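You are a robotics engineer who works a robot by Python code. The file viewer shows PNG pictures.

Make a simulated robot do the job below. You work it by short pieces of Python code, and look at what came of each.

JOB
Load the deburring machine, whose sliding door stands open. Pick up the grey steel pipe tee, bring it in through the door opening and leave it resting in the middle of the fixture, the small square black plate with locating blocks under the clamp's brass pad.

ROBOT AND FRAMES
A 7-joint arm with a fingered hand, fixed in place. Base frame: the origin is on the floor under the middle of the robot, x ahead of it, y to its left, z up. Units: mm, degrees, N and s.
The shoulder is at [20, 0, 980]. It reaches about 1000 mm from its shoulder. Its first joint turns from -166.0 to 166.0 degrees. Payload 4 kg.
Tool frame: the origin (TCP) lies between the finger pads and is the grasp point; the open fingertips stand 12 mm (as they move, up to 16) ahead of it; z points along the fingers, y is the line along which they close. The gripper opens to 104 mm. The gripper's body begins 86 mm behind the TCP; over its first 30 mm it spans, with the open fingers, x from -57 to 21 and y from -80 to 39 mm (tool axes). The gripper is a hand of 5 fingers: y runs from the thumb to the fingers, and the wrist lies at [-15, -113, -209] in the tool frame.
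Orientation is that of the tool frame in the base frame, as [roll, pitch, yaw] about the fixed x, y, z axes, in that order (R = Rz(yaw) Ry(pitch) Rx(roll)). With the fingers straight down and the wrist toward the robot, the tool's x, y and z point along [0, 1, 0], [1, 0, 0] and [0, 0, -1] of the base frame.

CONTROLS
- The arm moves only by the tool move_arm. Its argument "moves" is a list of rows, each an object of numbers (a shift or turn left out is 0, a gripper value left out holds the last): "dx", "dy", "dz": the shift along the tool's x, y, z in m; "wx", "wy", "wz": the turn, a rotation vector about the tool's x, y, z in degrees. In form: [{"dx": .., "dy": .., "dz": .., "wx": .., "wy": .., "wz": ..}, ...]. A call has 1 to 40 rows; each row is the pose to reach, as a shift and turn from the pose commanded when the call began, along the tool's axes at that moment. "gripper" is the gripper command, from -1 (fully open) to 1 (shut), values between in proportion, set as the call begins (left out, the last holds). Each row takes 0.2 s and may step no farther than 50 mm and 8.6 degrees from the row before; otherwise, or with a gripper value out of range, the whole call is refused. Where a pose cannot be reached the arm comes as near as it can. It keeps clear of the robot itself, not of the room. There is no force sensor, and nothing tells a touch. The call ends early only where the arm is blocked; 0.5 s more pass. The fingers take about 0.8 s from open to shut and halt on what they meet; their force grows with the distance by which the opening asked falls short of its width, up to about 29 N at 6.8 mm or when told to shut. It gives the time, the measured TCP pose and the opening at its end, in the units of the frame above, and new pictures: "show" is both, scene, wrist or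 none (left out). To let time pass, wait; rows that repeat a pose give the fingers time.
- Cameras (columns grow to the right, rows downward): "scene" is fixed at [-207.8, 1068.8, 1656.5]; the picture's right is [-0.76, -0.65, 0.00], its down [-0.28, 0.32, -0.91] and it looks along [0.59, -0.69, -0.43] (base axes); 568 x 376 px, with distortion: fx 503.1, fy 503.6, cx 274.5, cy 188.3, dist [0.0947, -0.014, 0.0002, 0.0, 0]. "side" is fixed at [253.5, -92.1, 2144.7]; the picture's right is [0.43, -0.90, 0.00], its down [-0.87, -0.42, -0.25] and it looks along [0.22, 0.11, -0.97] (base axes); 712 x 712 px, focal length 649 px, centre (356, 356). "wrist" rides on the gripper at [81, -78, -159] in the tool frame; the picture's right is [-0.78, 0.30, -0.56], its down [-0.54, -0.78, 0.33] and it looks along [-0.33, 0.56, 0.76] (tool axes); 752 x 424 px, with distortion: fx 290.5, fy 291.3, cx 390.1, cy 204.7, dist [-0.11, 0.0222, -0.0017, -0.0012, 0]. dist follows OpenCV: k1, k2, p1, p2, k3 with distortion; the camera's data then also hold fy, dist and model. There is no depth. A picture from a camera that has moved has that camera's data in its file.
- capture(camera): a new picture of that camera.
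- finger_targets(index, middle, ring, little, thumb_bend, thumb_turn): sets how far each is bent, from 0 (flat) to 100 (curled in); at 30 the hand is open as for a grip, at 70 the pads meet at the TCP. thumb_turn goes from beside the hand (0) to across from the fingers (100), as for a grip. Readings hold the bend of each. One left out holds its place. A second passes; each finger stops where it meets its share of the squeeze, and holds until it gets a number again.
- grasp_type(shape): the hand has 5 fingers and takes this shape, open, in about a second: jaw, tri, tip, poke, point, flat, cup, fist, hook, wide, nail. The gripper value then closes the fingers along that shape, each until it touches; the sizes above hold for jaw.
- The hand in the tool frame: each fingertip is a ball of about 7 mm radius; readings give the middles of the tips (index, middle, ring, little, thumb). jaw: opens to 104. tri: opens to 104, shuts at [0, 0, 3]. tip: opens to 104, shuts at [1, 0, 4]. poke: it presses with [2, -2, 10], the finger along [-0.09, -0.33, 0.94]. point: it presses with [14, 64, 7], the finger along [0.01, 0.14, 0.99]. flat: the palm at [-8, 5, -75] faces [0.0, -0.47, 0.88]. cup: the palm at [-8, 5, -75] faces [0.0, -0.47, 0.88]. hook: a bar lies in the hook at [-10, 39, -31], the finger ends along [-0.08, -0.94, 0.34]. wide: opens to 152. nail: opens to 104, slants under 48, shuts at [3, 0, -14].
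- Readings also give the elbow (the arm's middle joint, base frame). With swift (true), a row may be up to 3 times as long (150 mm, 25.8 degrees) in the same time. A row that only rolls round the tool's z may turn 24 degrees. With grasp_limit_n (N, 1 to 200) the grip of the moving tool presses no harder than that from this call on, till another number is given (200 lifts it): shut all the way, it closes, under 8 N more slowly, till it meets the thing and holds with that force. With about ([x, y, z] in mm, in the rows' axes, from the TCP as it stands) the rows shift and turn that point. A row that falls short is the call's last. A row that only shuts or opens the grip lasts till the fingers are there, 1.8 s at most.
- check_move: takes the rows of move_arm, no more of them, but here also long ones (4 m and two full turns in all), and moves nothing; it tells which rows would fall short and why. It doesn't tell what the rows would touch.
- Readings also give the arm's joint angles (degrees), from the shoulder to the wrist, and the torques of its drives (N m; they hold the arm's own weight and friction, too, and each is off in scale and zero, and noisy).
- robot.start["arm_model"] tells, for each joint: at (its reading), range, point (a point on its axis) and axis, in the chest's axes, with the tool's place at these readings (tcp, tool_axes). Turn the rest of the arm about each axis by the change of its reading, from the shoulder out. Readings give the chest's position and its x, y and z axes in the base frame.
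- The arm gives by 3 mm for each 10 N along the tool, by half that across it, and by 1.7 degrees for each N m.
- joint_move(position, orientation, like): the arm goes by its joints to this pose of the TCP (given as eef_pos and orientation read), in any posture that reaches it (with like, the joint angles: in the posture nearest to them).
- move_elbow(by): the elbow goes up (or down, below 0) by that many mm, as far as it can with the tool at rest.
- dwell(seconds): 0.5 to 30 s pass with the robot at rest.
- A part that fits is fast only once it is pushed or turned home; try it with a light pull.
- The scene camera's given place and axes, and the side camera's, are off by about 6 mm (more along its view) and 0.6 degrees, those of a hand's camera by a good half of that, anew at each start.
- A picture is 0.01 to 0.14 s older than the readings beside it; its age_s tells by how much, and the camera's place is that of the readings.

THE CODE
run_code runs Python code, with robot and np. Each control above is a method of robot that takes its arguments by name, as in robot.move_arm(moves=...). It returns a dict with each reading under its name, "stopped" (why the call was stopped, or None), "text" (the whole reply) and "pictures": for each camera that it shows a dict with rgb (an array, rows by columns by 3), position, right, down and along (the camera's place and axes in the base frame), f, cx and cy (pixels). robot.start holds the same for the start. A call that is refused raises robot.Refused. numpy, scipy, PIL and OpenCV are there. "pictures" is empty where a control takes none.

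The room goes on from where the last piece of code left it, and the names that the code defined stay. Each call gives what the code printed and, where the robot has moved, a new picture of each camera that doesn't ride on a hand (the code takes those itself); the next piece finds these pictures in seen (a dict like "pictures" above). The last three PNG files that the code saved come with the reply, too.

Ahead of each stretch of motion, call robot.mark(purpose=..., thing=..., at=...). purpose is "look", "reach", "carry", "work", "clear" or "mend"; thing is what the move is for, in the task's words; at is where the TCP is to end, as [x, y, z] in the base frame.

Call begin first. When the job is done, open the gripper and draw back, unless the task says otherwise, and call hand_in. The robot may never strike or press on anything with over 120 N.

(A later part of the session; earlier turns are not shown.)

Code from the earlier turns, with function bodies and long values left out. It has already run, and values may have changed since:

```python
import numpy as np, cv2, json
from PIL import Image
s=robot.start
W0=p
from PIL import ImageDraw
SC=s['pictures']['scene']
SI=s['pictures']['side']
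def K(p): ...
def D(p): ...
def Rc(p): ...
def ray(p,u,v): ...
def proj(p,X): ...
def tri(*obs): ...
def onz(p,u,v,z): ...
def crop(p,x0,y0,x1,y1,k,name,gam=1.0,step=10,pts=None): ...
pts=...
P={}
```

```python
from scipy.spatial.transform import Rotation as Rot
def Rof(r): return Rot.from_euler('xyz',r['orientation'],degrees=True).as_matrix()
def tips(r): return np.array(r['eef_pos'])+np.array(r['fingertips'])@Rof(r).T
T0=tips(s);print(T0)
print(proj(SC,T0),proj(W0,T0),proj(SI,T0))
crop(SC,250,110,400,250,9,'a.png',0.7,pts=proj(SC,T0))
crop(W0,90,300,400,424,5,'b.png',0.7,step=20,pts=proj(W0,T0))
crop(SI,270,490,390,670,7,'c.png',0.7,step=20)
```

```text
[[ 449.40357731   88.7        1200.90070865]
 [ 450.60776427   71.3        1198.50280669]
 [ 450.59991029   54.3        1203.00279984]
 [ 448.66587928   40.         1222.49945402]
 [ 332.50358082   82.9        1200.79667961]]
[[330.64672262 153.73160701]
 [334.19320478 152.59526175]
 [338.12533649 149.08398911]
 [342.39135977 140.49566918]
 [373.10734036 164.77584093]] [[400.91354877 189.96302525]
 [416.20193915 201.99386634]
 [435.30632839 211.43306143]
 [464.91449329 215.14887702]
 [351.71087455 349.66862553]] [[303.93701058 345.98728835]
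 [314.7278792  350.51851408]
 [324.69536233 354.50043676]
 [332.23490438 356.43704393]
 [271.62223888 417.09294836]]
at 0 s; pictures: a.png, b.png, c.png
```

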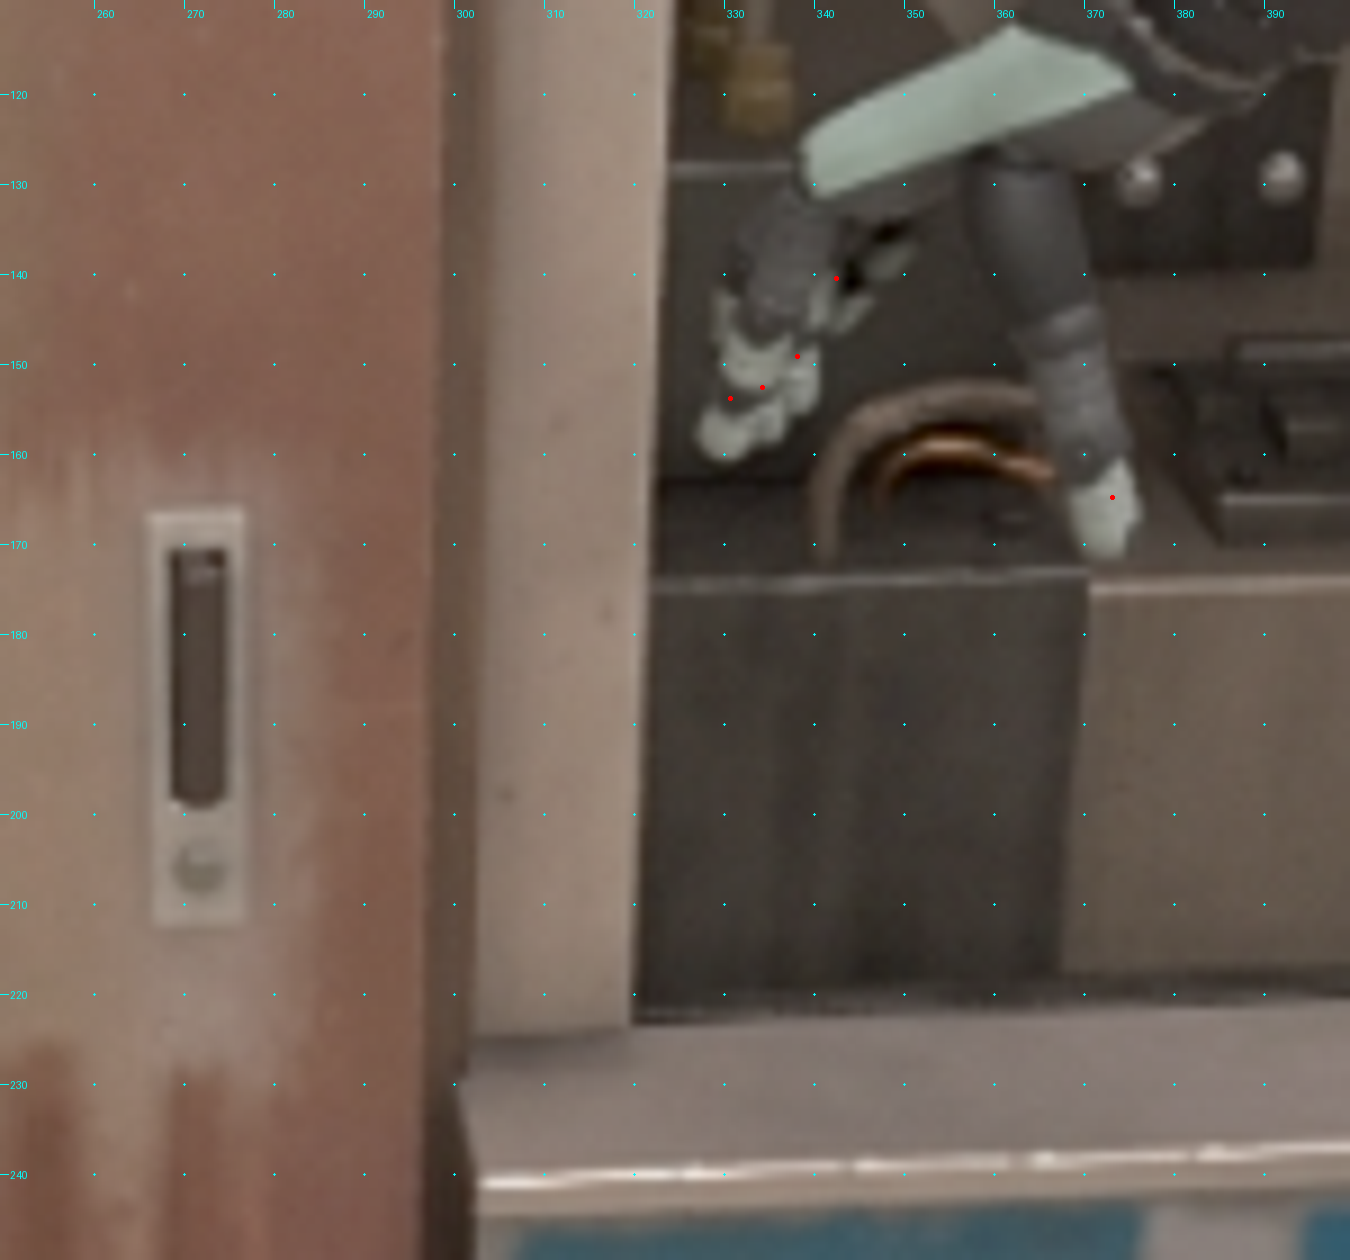

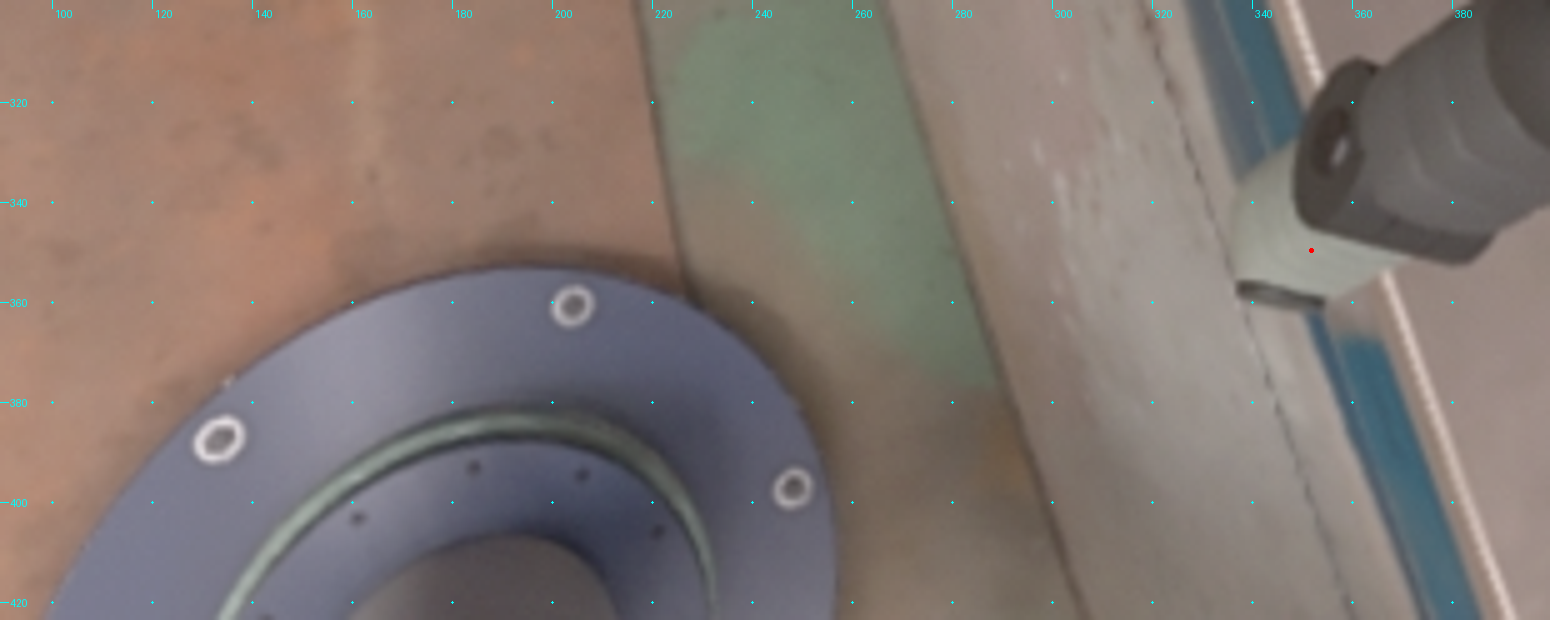

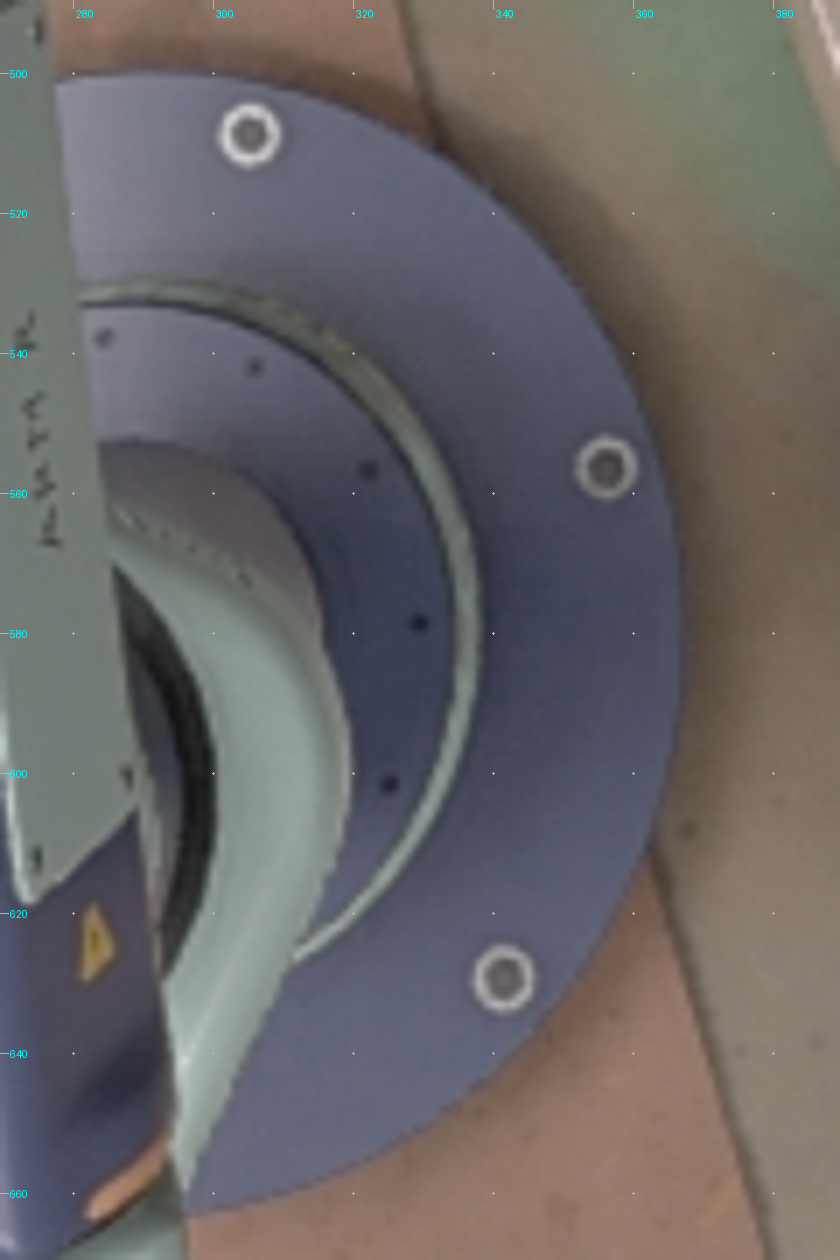

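```python
crop(W0,320,60,470,225,8,'a.png',0.7,pts=proj(W0,T0))
crop(SI,150,320,380,480,6,'b.png',0.6,step=20,pts=np.vstack([proj(SI,T0),proj(SI,W0['position'])]))
```

```text
at 0 s; pictures: a.png, b.png
```

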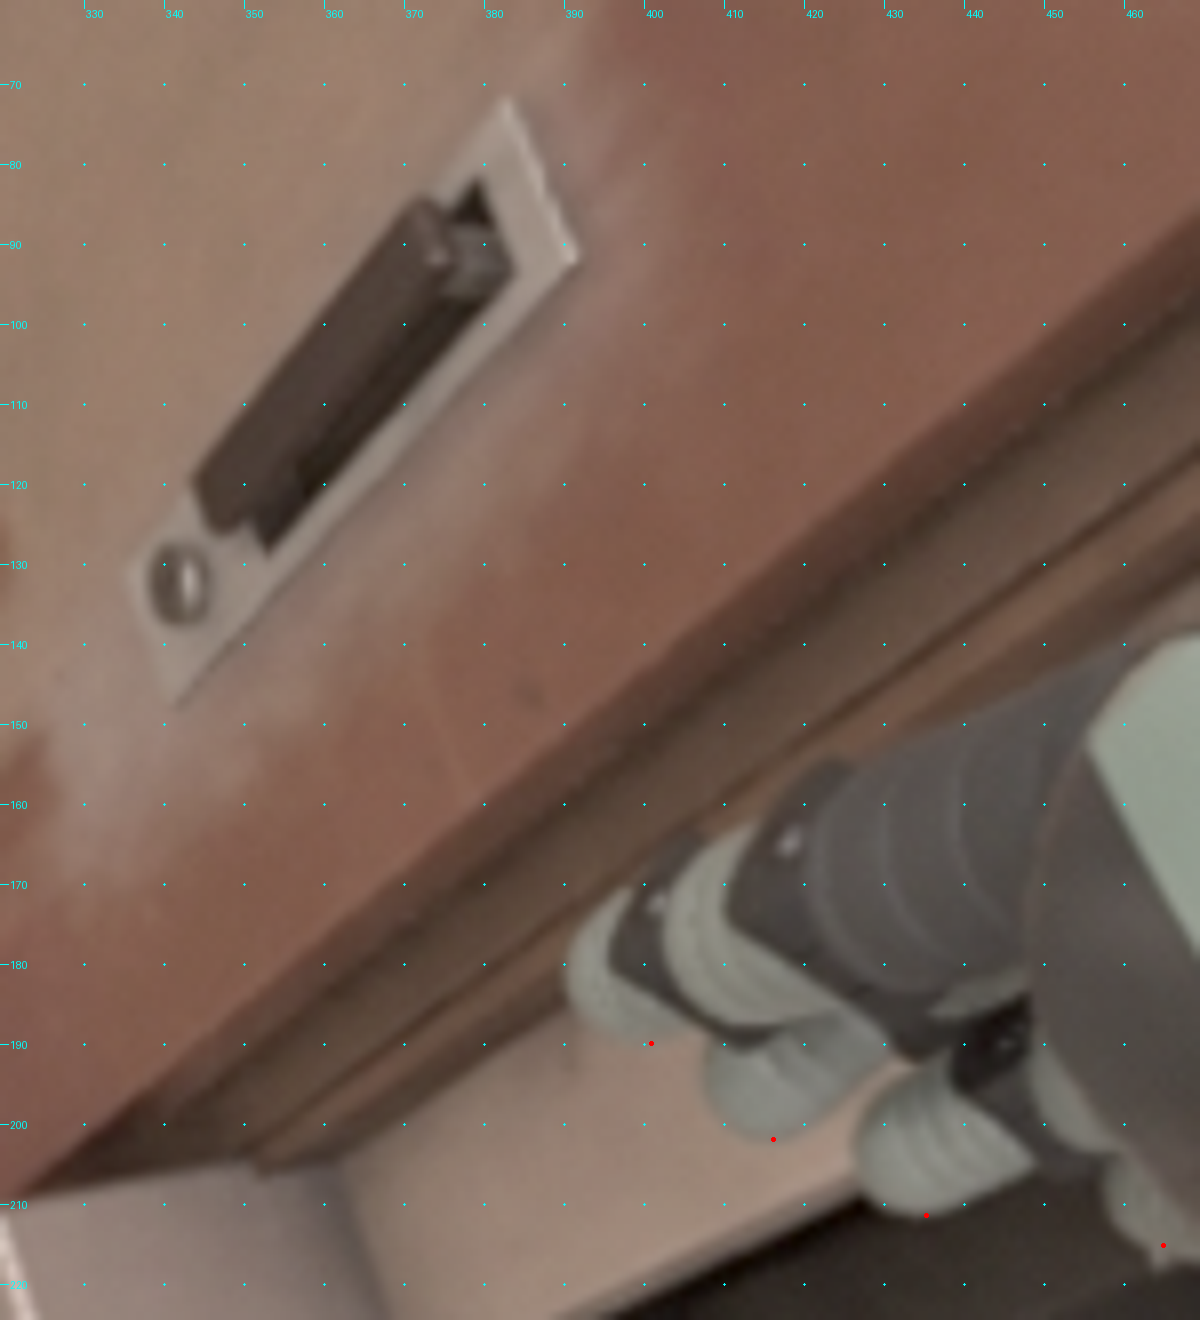

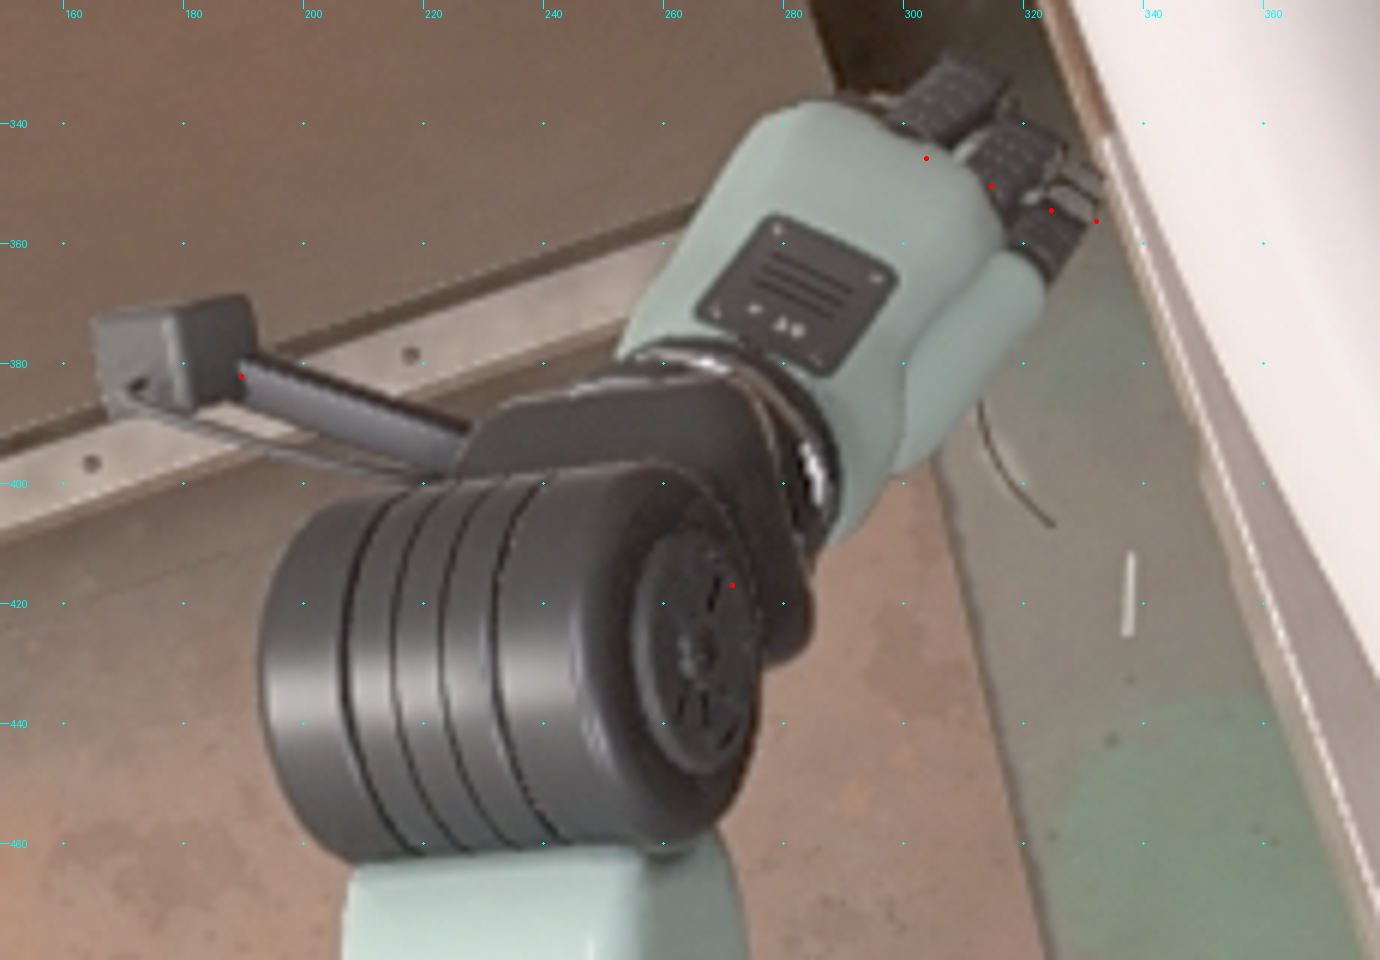

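```python
from scipy.optimize import least_squares
def adj(p,x):
    # x: shift in camera axes (mm), rotvec in camera axes (deg)
    q=dict(p);R=Rc(p);u,_,vt=np.linalg.svd(R);R=u@vt
    q['position']=np.array(p['position'])+R.T@x[:3]
    R2=(R.T@Rot.from_rotvec(np.radians(x[3:6])).as_matrix()).T
    q['right'],q['down'],q['along']=R2;return q
CAM={'sc':(SC,0),'si':(SI,1),'w0':(W0,2)}
OBS={k:[('si',*a,0.6),('sc',*b,0.6)] for k,(a,b) in pts.items() if k not in('cylFL','cylFR','cylFLb','cylFRb','estop','teeB','fxBR')}
OBS['tabcorner'].append(('w0',244,64.5,0.7));OBS['tabcorner2'].append(('w0',195.5,60.5,0.7))
OBS['lock']=[('sc',271.7,205.8,.5),('w0',341.8,132.3,.6)]
OBS['latTL']=[('sc',266,166.5,.5),('w0',382.7,72,.7)]
OBS['latTR']=[('sc',276.5,166.2,.5),('w0',391.5,92,.7)]
OBS['latBR']=[('sc',276.8,212.3,.5),('w0',341.3,147.8,.7)]
OBS['jamb']=[('sc',319.7,223.3,.6),('w0',372.5,232.5,1)]
OBS['sill']=[('sc',302.8,241,.6),('w0',319,212,1)]
OBS['chip1']=[('si',338,411.5,.6),('w0',238.5,277.5,1)]
OBS['chip2']=[('si',337.3,425.3,.6),('w0',237.3,287.5,1)]
OBS['hole1']=[('si',218,378.7,.5),('w0',130.2,241.5,.7)]
OBS['hole2']=[('si',164.8,396.7,.5),('w0',61.8,254.7,.7)]
KN=[('sc',T0[0],330.3,157.8,1),('sc',T0[1],333.8,155.8,1),('sc',T0[2],337.8,152.6,1),('sc',T0[4],372.3,167.5,1.5),
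    ('w0',T0[0],398,181,3),('w0',T0[1],415.5,194,3),('w0',T0[2],434.5,203.5,3),('w0',T0[4],348,348,4)]
wp=np.array([278.5,66.5,431.8+981]);wa=np.array([-0.4449,0.8305,-0.3352])
def BA(verbose=True):
    names=list(OBS)
    X0=np.array([tri(*[(CAM[c][0],u,v) for c,u,v,_ in OBS[n]])[0] for n in names])
    def res(x,lab=None):
        cs={k:adj(p,x[6*i:6*i+6]) for k,(p,i) in CAM.items()}
        r=[x[0:6]/[4,4,7,.4,.4,.4],x[6:12]/[4,4,7,.4,.4,.4],x[12:18]/[2.5,2.5,4,.25,.25,.25]]
        cx,rad,a0,zb,d6=x[18:23]
        X=x[23:].reshape(-1,3)
        def add(n,c,Xp,u,v,sg):
            e=proj(cs[c],Xp)[0]-[u,v];r.append(e/sg)
            if lab is not None: lab.append((n,c,e.round(1)))
        for n,Xp in zip(names,X):
            for c,u,v,sg in OBS[n]: add(n,c,Xp,u,v,sg)
        for c,Xp,u,v,sg in KN: add('kn',c,Xp,u,v,sg)
        B=lambda i:[cx+rad*np.cos(np.radians(a0+60*i)),rad*np.sin(np.radians(a0+60*i)),zb]
        for c,i,u,v in [('si',0,305.2,508.7),('si',-1,356.2,556.2),('si',-2,341.5,629.2),('w0',0,204,360.7),('w0',-1,248,397.2),('w0',1,133.5,387.5)]: add('bolt',c,B(i),u,v,.6)
        add('j6','sc',wp+wa*d6,406.5,92,1);add('j6','si',wp-wa*d6,266,428.5,1.5)
        r.append([cx/20])
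        return np.concatenate(r)
    x0=np.concatenate([np.zeros(18),[0,230,10,20,45],X0.ravel()])
    o=least_squares(res,x0,loss='soft_l1',f_scale=2)
    lab=[];res(o.x,lab)
    if verbose:
        print(o.cost,o.x[:18].reshape(3,6).round(2),o.x[18:23].round(1))
        print([l for l in lab if abs(l[2]).max()>0.9])
    return o.x,dict(zip(names,o.x[23:].reshape(-1,3).round(1)))
xb,PB=BA()
for k,v in PB.items():print(k,v)
```

```text
9.530091445684079 [[ 1.1  -3.3  -4.92  0.29 -0.07  0.27]
 [ 0.94  1.88 -1.68 -0.3   0.26 -0.13]
 [ 1.35  4.17  5.3  -0.34  0.06 -0.07]] [  1.6 214.5  13.7  50.4  39.9]
[('kn', 'w0', array([1.1, 1.3])), ('kn', 'w0', array([-0.2,  1.1])), ('kn', 'w0', array([-0.4, -2.9])), ('j6', 'sc', array([ 0.2, -1.1]))]
teeA [ 706.9  500.7 1011.3]
teeC [ 665.8  447.9 1009.3]
tabcorner [639.3 299.7 990.2]
tabcorner2 [593.6 346.2 989.9]
fxFL [ 508.2 -315.5 1038.2]
bFL [ 509.4 -332.8 1041.3]
bBL [ 587.3 -411.  1039.8]
bBR [ 500.7 -499.2 1040.2]
backblkL [ 559.3 -416.6 1054. ]
backblkR [ 504.7 -471.1 1054. ]
blkL_l [ 507.4 -359.1 1053.9]
blkL_r [ 493.4 -372.7 1053.7]
blkR_l [ 460.8 -406.6 1053.8]
blkR_r [ 447.2 -418.8 1053.9]
bedFL [ 524.9 -257.2 1017.5]
ball [ 356.1 -585.6 1060.5]
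lock [ 611.7  127.3 1027.6]
latTL [ 624.1  135.  1144.6]
latTR [ 605.1  114.  1144.2]
latBR [ 605.7  113.4 1004.3]
jamb [548.  -15.8 934.9]
sill [534.1  82.5 923.5]
chip1 [532.8  95.   36. ]
chip2 [492.2  77.5  33.2]
hole1 [436.1 434.7 275.3]
hole2 [327.7 609.1  99.1]
at 0 s; pictures: none, as the robot has not moved
```

```python
SCa=adj(SC,xb[0:6]);SIa=adj(SI,xb[6:12]);WX=xb[12:18];W0a=adj(W0,WX)
nv=np.array([1,-1,0])/2**.5;lv=np.array([1,1,0])/2**.5
def NL(X): X=np.array(X,float);return np.array([X@nv,X@lv,X[...,2]]).T.round(1)
def XY(N,L,z): return N*nv+L*lv+np.array([0,0,z])
def onN(p,u,v,N):
    o,d=ray(p,u,v);return o+d*(N-o@nv)/(d@nv)
for k,v in PB.items():print(k,NL(v))
for z in (925,935):
  print('door bottom',NL(onz(SCa,477,223,z)),NL(onz(SCa,473,218,z)),'jamb',NL(onz(SCa,319.7,223.3,z)))
for N in (360,380,400):
  print(N,[NL(onN(SCa,u,v,N)) for u,v in [(473,215),(485,140),(513,0),(329,0)]])
print('handle',NL(onN(SCa,534,60,370)),NL(onN(SCa,543,63,320)))
for N in (620,630,640): print('pad',N,NL(onN(SIa,641,436,N)),NL(onN(SIa,654,464,N)),NL(onN(SIa,634.5,437,N)),NL(onN(SIa,647,465.5,N)))
for k in ('cylFL','cylFR','cylFLb','cylFRb','estop','fxBR'): print(k,NL(tri((SIa,*pts[k][0]),(SCa,*pts[k][1]))[0]))
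zb=1054
for nm,uv in dict(stopFL=(574,426.5),stopFR=(577.5,434.5),stopBL=(594,420),stopBR=(598,427.5),LblkBL=(577.5,440),LblkBR=(582,451),RblkBL=(593.5,478),RblkBR=(598.5,488.5),backBL=(612,430.5),backBR=(631.5,473.5)).items(): print(nm,NL(onz(SIa,*uv,zb)))
for nm,uv in dict(FL=(534.3,435.3),BL=(607.5,408.5),BR=(645,491.5)).items(): print(nm,NL(onz(SIa,*uv,1038.5)))

# tee model
def tee_circles(t,n=48):
    x,y,z,yaw,R,Lh,B=t[:7];a=np.radians(yaw)
    f=np.array([np.cos(a),np.sin(a),0]);l=np.array([-np.sin(a),np.cos(a),0]);u=np.array([0,0,1.])
    c=np.array([x,y,z]);th=np.linspace(0,2*np.pi,n,endpoint=False)[:,None]
    cr=R*(np.cos(th)*f+np.sin(th)*u);cb=R*(np.cos(th)*l+np.sin(th)*u)
    return [c+Lh*l+cr,c-Lh*l+cr,c+cb,c-B*f+cb]
def hulls(p,C):
    return [cv2.convexHull(proj(p,np.vstack(C[i:i+2])).astype(np.float32)) for i in (0,2)]
def sdist(H,uv): return max(cv2.pointPolygonTest(h,(float(uv[0]),float(uv[1])),True) for h in H)
def cs(x0,y0,k,L): return [(x0+X/k-.5,y0+Y/k-.5) for X,Y in L]
sil_si=cs(160,135,10,[(225,188),(330,217),(450,256),(560,295),(668,332),(689,380),(680,445),(655,505),(625,519),(540,495),(435,575),(405,625),(330,612),(260,572),(234,528),(262,455),(240,392),(178,368),(158,300),(178,225)])
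sil_sc=cs(120,220,12,[(555,143),(450,196),(330,260),(190,342),(170,390),(195,465),(262,505),(350,455),(480,455),(555,481),(620,445),(647,370),(637,240),(615,172)])
def teeres(t):
    C=tee_circles(t);r=[]
    for p,S in ((SIa,sil_si),(SCa,sil_sc)):
        H=hulls(p,C);r+=[sdist(H,uv) for uv in S]
    return np.array(r)
o=least_squares(teeres,[714,454,1009,8,17,47,48],diff_step=None,x_scale=1,jac=lambda t:np.array([(teeres(t+e*.05)-teeres(t-e*.05))/.1 for e in np.eye(7)]).T)
TEE=o.x;print(TEE.round(1),o.fun.round(1))
crop(SCa,120,220,200,280,12,'a.png',0.7,pts=proj(SCa,np.vstack(tee_circles(TEE))))
crop(SIa,160,135,250,215,10,'b.png',0.8,pts=proj(SIa,np.vstack(tee_circles(TEE))))
```

```text
teeA [ 145.8  853.9 1011.3]
teeC [ 154.1  787.5 1009.3]
tabcorner [240.1 664.  990.2]
tabcorner2 [174.9 664.5 989.9]
fxFL [ 582.4  136.3 1038.2]
bFL [ 595.5  124.9 1041.3]
bBL [ 705.9  124.7 1039.8]
bBR [ 707.     1.1 1040.2]
backblkL [ 690.1  100.9 1054. ]
backblkR [ 690.    23.8 1054. ]
blkL_l [ 612.7  104.9 1053.9]
blkL_r [ 612.4   85.3 1053.7]
blkR_l [ 613.3   38.3 1053.8]
blkR_r [ 612.4   20.1 1053.9]
bedFL [ 553.   189.3 1017.5]
ball [ 665.9 -162.3 1060.5]
lock [ 342.5  522.6 1027.6]
latTL [ 345.8  536.8 1144.6]
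latTR [ 347.3  508.5 1144.2]
latBR [ 348.1  508.5 1004.3]
jamb [398.7 376.3 934.9]
sill [319.3 436.  923.5]
chip1 [309.6 443.9  36. ]
chip2 [293.2 402.8  33.2]
hole1 [  1.  615.7 275.3]
hole2 [-199.   662.4   99.1]
door bottom [381.1 -92.7 925. ] [412.3 -94.7 925. ] jamb [416.1 372.8 925. ]
door bottom [363.6 -83.3 935. ] [394.4 -85.1 935. ] jamb [398.1 375.9 935. ]
360 [array([360. , -65.2, 964.2]), array([ 360. ,  -59.9, 1194.2]), array([ 360. ,  -60.6, 1545.5]), array([ 360. ,  381.9, 1557.4])]
380 [array([380. , -75.8, 953.2]), array([ 380. ,  -70.5, 1186.8]), array([ 380. ,  -71.2, 1543.6]), array([ 380. ,  378.3, 1555.8])]
400 [array([400. , -86.5, 942.1]), array([ 400. ,  -81. , 1179.4]), array([ 400. ,  -81.7, 1541.8]), array([ 400. ,  374.8, 1554.2])]
handle [ 370.  -150.8 1400.9] [ 320.  -144.9 1403. ]
pad 620 [ 620.    84.7 1329.9] [ 620.    47.6 1330.5] [ 620.    85.7 1311.5] [ 620.    47.3 1310.4]
pad 630 [ 630.    84.  1308.2] [ 630.    45.9 1308.8] [ 630.    85.  1289.3] [ 630.    45.6 1288.1]
pad 640 [ 640.    83.2 1286.4] [ 640.    44.2 1287.1] [ 640.    84.3 1267. ] [ 640.    43.9 1265.9]
cylFL [ 619.   107.1 1392.7]
cylFR [ 622.5   13.  1389.9]
cylFLb [ 618.9  106.5 1368.4]
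cylFRb [ 621.1   12.6 1365.2]
estop [ 321.5  727.5 1441.4]
fxBR [ 719.9  -13.9 1037.4]
stopFL [ 646.7  127.7 1054. ]
stopFR [ 646.8  113.3 1054. ]
stopBL [ 683.3  126.6 1054. ]
stopBR [ 684.3  112.7 1054. ]
LblkBL [ 643.   104.9 1054. ]
LblkBR [ 642.5   85.5 1054. ]
RblkBL [ 642.3   38.3 1054. ]
RblkBR [ 643.1   20.  1054. ]
backBL [ 704.6  100.2 1054. ]
backBR [ 705.1   24.2 1054. ]
FL [ 582.1  136.6 1038.5]
BL [ 719.8  137.3 1038.5]
BR [ 720.3  -11.7 1038.5]
[ 714.2  453.1 1009.9    5.7   18.4   47.1   49.9] [ 0.4 -0.1 -0.3 -0.1  0.   0.2 -0.  -0.3  0.2 -0.2 -0.2 -0.1 -0.  -0.1
  0.1 -0.4 -0.   0.2  0.  -0.1  0.1  0.1 -0.1  0.2  0.3 -0.1  0.1  0.3
 -0.3 -0.  -0.   0.3  0.3 -0.5]
at 0 s; pictures: a.png, b.png
```

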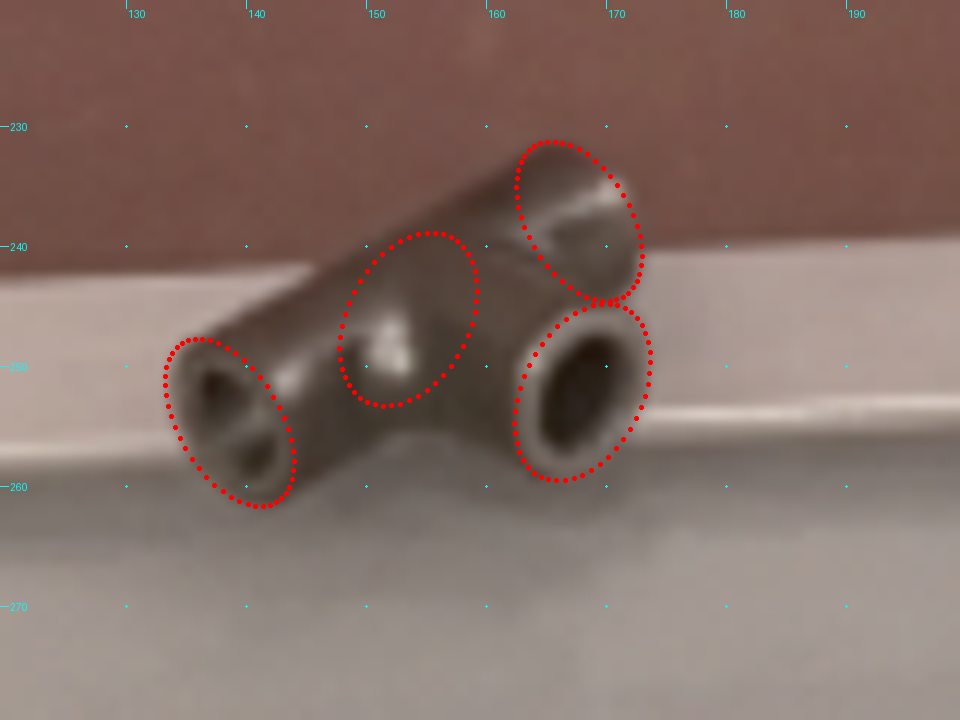

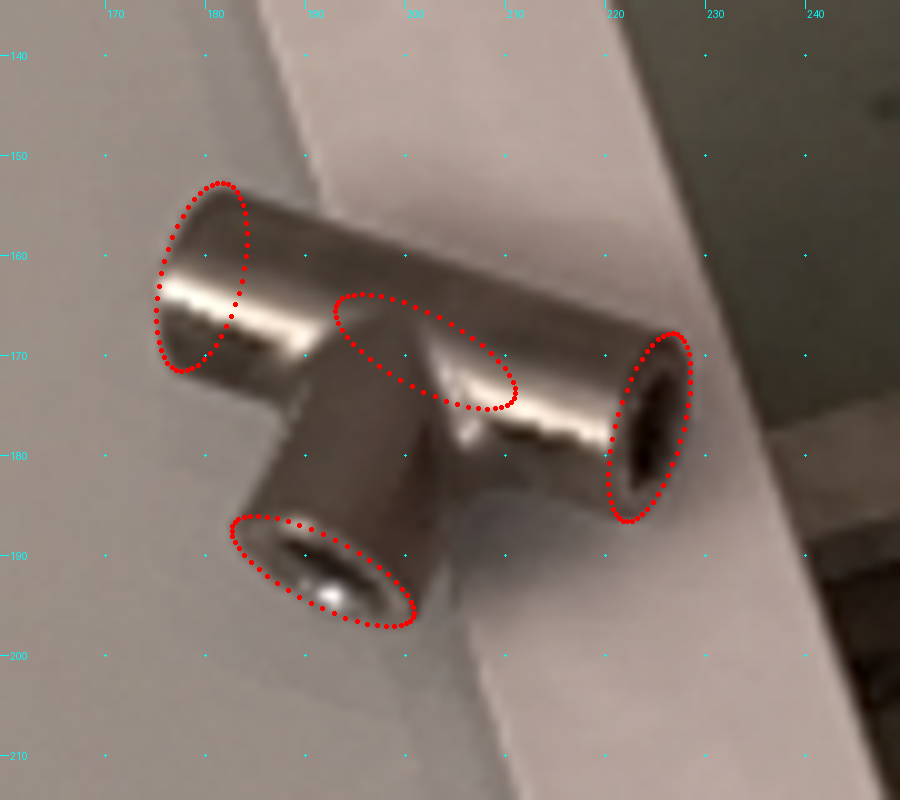

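```python
from scipy.spatial.transform import Slerp
from scipy.interpolate import CubicSpline
AM=s['arm_model'];CH=np.array([0,0,981.])
def FK(q):
    R=np.eye(3);t=np.zeros(3);Ps=[];As=[]
    for i in range(7):
        p=np.array(AM['point'][i]);a=np.array(AM['axis'][i]);a=a/np.linalg.norm(a)
        Ps.append(R@p+t+CH);As.append(R@a)
        Ri=Rot.from_rotvec(a*np.radians(q[i]-AM['at'][i])).as_matrix()
        t=R@(p-Ri@p)+t;R=R@Ri
    return R@np.array(AM['tcp'])+t+CH,R@np.array(AM['tool_axes']).T,np.array(Ps),np.array(As)
def IKstep(q,p,R):
    q=np.array(q,float)
    for _ in range(30):
        p0,R0,Ps,As=FK(q)
        e=np.r_[(p-p0)/1000,Rot.from_matrix(R@R0.T).as_rotvec()]
        if np.linalg.norm(e)<1e-4:break
        J=np.vstack([np.cross(As,(p0-Ps)/1000).T,As.T])
        q+=np.degrees(J.T@np.linalg.solve(J@J.T+1e-5*np.eye(6),e))
    return q
def Rdown(yaw): return Rot.from_euler('xyz',[180,0,90+yaw],degrees=True).as_matrix()
CMD=[np.array(s['eef_pos']),Rdown(0)]
def rows(poses,cmd=None):
    p0,R0=cmd or CMD;out=[]
    for p,R in poses:
        d=R0.T@(np.array(p)-p0)/1000;w=np.degrees(Rot.from_matrix(R0.T@R).as_rotvec())
        out.append(dict(dx=float(d[0]),dy=float(d[1]),dz=float(d[2]),wx=float(w[0]),wy=float(w[1]),wz=float(w[2])))
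    return out
def path(way,n):
    # way: rows of x,y,z,yaw; smooth spline, eased in and out
    way=np.array(way,float);d=np.r_[0,np.cumsum(np.linalg.norm(np.diff(way[:,:3],axis=0),axis=1))]
    cs_=CubicSpline(d,way,bc_type='natural')
    k=np.arange(n)+.5;v=np.minimum(1,np.minimum(k,n-k)/3.);u=np.cumsum(v)/v.sum()
    return [(w[:3],Rdown(w[3])) for w in cs_(u*d[-1])]
def show(r):
    print({k:r[k] for k in ('stopped','time_s','eef_pos','orientation','opening','bend','fingertips','joint angles','joint torques','elbow')},'elbow NL',NL(r['elbow']))
yaw=TEE[3];f=np.array([np.cos(np.radians(yaw)),np.sin(np.radians(yaw)),0])
G=TEE[:3]-f*(TEE[6]-TEE[4])/2+[0,0,13.5];print(G)
H=G+[0,0,62]
p1=path([[*CMD[0],0],[*(0.45*CMD[0]+0.55*H+[-10,10,15]),3],[*H,yaw]],14)
print(robot.check_move(moves=rows(p1)))
p2=path([[*G,yaw],[*(G+[-8,-3,50]),yaw],[*XY(185,680,1105),-8],[*XY(215,470,1105),-28],[*XY(320,250,1100),-42],[*XY(470,110,1098),-45],[*XY(651,62,1096),-45]],30)
q=np.array(s['joint angles'])
for p,R in p1+p2:
    q=IKstep(q,p,R);_,_,Ps,_=FK(q);print(NL(p),q.round(0),'elb',Ps[3].round(0),NL(Ps[3]))
print(robot.check_move(moves=rows([p1[-1]]+p2))['text'])
crop(SIa,150,590,330,712,7,'a.png',0.6,step=20)
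crop(SCa,440,240,568,376,7,'b.png',0.6,step=20)
```

```text
[ 698.53738709  451.50124866 1023.44427522]
{'stopped': None, 'text': 'would fall short: row 13, 14 (row 13: joint 4 at its end (1 is at the shoulder); short by 12.0 mm and 0.0 degrees; no clear posture reaches the last pose from here; it does with the tool turned by [23.0, -19.0, 0.0] degrees about the base axes)\nfingertips at the last pose, as now bent (base frame): [[756.0, 462.0, 1082.0], [758.0, 445.0, 1081.0], [760.0, 429.0, 1085.0], [760.0, 413.0, 1104.0], [640.0, 445.0, 1083.0]]', 'would fall short': 'row 13, 14 (row 13: joint 4 at its end (1 is at the shoulder); short by 12.0 mm and 0.0 degrees; no clear posture reaches the last pose from here; it does with the tool turned by [23.0, -19.0, 0.0] degrees about the base axes)', 'fingertips at the last pose, as now bent (base frame)': [[756.0, 462.0, 1082.0], [758.0, 445.0, 1081.0], [760.0, 429.0, 1085.0], [760.0, 413.0, 1104.0], [640.0, 445.0, 1083.0]], 'pictures': {}}
[ 217.3  342.7 1201.8] [-68. -21. -35.  96. -32.  70.  34.] elb [ -31. -127. 1335.] [  68.2 -112.1 1335.4]
[ 213.4  364.7 1198.3] [-69. -18. -37.  94. -31.  68.  34.] elb [ -21. -109. 1343.] [  62.2  -91.9 1342.8]
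[ 207.   401.4 1192.5] [-71. -12. -40.  92. -27.  66.  33.] elb [  -5.  -74. 1353.] [  48.8  -56.3 1352.9]
[ 199.7  445.4 1185.2] [-73.  -4. -44.  88. -21.  63.  31.] elb [  12.  -26. 1360.] [  27.   -10.5 1360. ]
[ 193.   489.3 1177.3] [-72.   4. -46.  83. -13.  61.  28.] elb [  28.   26. 1360.] [   1.8   38.3 1360.1]
[ 187.1  533.1 1168.5] [-69.  12. -47.  78.  -6.  60.  25.] elb [  48.   75. 1353.] [ -18.6   87.  1352.6]
[ 182.2  576.6 1158.7] [-65.  20. -46.  72.   0.  60.  23.] elb [  73.  115. 1339.] [ -29.7  133.2 1339.2]
[ 178.7  620.  1147.5] [-61.  26. -44.  65.   5.  60.  22.] elb [ 102.  148. 1321.] [ -32.7  176.7 1321.3]
[ 176.5  663.2 1135. ] [-57.  33. -42.  56.   9.  62.  22.] elb [ 134.  175. 1299.] [ -29.1  218.4 1298.6]
[ 175.3  706.2 1121.6] [-53.  41. -40.  47.  12.  65.  22.] elb [ 170.  196. 1270.] [ -18.8  259.  1269.8]
[ 174.7  749.  1107.4] [-48.  49. -38.  33.  14.  69.  24.] elb [ 212.  212. 1231.] [6.0000e-01 2.9980e+02 1.2313e+03]
[ 174.6  784.7 1095.3] [-41.  59. -36.  15.  16.  76.  26.] elb [ 263.  215. 1179.] [  34.5  337.9 1178.9]
[ 174.7  806.1 1087.9] [-53.  49. -43.  45.  20.  61.  20.] elb [ 192.  227. 1233.] [ -24.5  296.4 1232.5]
[ 174.7  813.2 1085.4] [-43.  61. -47.  15.  27.  75.  25.] elb [ 264.  225. 1167.] [  27.6  345.5 1166.7]
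[ 174.1  813.  1030.4] [-42.  65. -46.  14.  27.  71.  26.] elb [ 274.  232. 1142.] [  29.8  358.1 1141.9]
[ 172.4  811.6 1050.5] [-38.  67. -46.   4.  27.  78.  28.] elb [ 294.  218. 1128.] [  54.3  362.2 1128.3]
[ 171.1  802.6 1078.2] [-40.  64. -47.   7.  27.  79.  27.] elb [ 283.  218. 1148.] [  45.6  354.2 1147.8]
[ 173.2  775.4 1097.1] [-45.  57. -49.  20.  26.  75.  26.] elb [ 244.  228. 1186.] [  11.6  333.9 1186.3]
[ 178.   735.7 1104.3] [-53.  50. -52.  37.  22.  70.  27.] elb [ 194.  233. 1225.] [ -27.6  302.3 1225.3]
[ 183.7  690.9 1105.1] [-60.  44. -56.  50.  19.  66.  29.] elb [ 151.  230. 1253.] [ -56.1  269.6 1253.5]
[ 188.7  647.4 1104.7] [-67.  40. -61.  61.  15.  64.  32.] elb [ 115.  223. 1274.] [ -75.9  239.1 1273.8]
[ 193.   607.2 1104.7] [-73.  36. -65.  69.  12.  62.  35.] elb [  86.  212. 1289.] [ -89.4  210.8 1289.3]
[ 197.3  569.4 1104.8] [-79.  32. -70.  75.   8.  61.  38.] elb [  60.  200. 1302.] [ -98.5  183.8 1301.9]
[ 202.2  533.3 1105. ] [-84.  29. -75.  81.   5.  61.  41.] elb [  38.  185. 1313.] [-103.9  157.5 1312.6]
[ 208.5  498.2 1105.1] [-91.  26. -80.  86.   1.  60.  44.] elb [  18.  168. 1322.] [-106.2  131.5 1321.9]
[ 216.8  463.3 1104.9] [-98.  23. -87.  91.  -2.  60.  46.] elb [   0.  150. 1330.] [-105.7  105.9 1329.8]
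[ 227.6  428.2 1104.5] [-105.   21.  -95.   96.   -6.   59.   48.] elb [ -16.  131. 1336.] [-104.3   81.4 1335.8]
[ 240.8  393.  1103.8] [-113.   20. -105.   99.   -8.   59.   48.] elb [ -31.  118. 1338.] [-106.    61.5 1338.4]
[ 256.4  358.  1102.9] [-119.   20. -115.  103.   -7.   58.   46.] elb [ -45.  115. 1337.] [-113.    49.5 1337.4]
[ 274.1  323.4 1101.9] [-123.   21. -123.  106.   -6.   57.   43.] elb [ -54.  116. 1335.] [-120.5   43.6 1335.2]
[ 293.8  289.6 1101. ] [-124.   22. -130.  108.   -6.   56.   39.] elb [ -59.  117. 1334.] [-123.9   40.9 1334.1]
[ 315.4  256.6 1100.1] [-124.   21. -135.  110.   -5.   54.   35.] elb [ -58.  114. 1335.] [-122.    39.8 1334.9]
[ 338.7  224.8 1099.5] [-124.   20. -140.  110.   -5.   52.   31.] elb [ -53.  109. 1338.] [-114.4   39.2 1337.8]
[ 363.9  194.8 1099. ] [-123.   18. -144.  110.   -5.   51.   27.] elb [ -45.   99. 1342.] [-101.2   38.2 1342.3]
[ 390.9  167.  1098.7] [-122.   15. -148.  109.   -5.   49.   23.] elb [ -33.   84. 1348.] [ -82.6   36.3 1347.9]
[ 419.8  142.1 1098.4] [-121.   11. -150.  107.   -6.   48.   19.] elb [ -19.   65. 1354.] [ -58.9   32.5 1353.5]
[ 450.8  120.7 1098.2] [-120.    7. -152.  104.   -7.   46.   17.] elb [  -3.   41. 1358.] [ -30.8   26.6 1358.2]
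[ 483.9  103.4 1097.9] [-119.    2. -153.  100.   -8.   46.   15.] elb [  13.   12. 1361.] [9.0000e-01 1.8100e+01 1.3608e+03]
[ 519.    90.  1097.5] [-118.   -3. -153.   95.  -10.   46.   14.] elb [  31.  -20. 1360.] [  35.4    7.8 1360.4]
[ 555.6   79.7 1097.1] [-118.   -9. -153.   89.  -13.   46.   14.] elb [  49.  -53. 1356.] [  71.6   -3.  1356.3]
[ 593.3   71.7 1096.7] [-119.  -15. -154.   83.  -15.   47.   14.] elb [  68.  -86. 1348.] [ 108.6  -12.5 1348.2]
[ 625.3   66.2 1096.3] [-120.  -20. -154.   77.  -17.   49.   14.] elb [  86. -112. 1338.] [ 139.7  -18.7 1338.2]
[ 644.6   63.  1096.1] [-121.  -23. -154.   73.  -18.   50.   14.] elb [  97. -127. 1331.] [ 158.4  -21.6 1330.8]
[ 651.   62. 1096.] [-121.  -24. -154.   72.  -18.   50.   14.] elb [ 101. -132. 1328.] [ 164.6  -22.4 1328.1]
would fall short: row 1, 2 (row 1: joint 4 at its end (1 is at the shoulder); short by 18.0 mm and 0.0 degrees; another posture of the arm reaches the last pose)
fingertips at the last pose, as now bent (base frame): [[550.0, -454.0, 1093.0], [538.0, -467.0, 1092.0], [526.0, -479.0, 1096.0], [514.0, -488.0, 1115.0], [463.0, -376.0, 1094.0]]
at 0 s; pictures: scene, side, a.png, b.png
```

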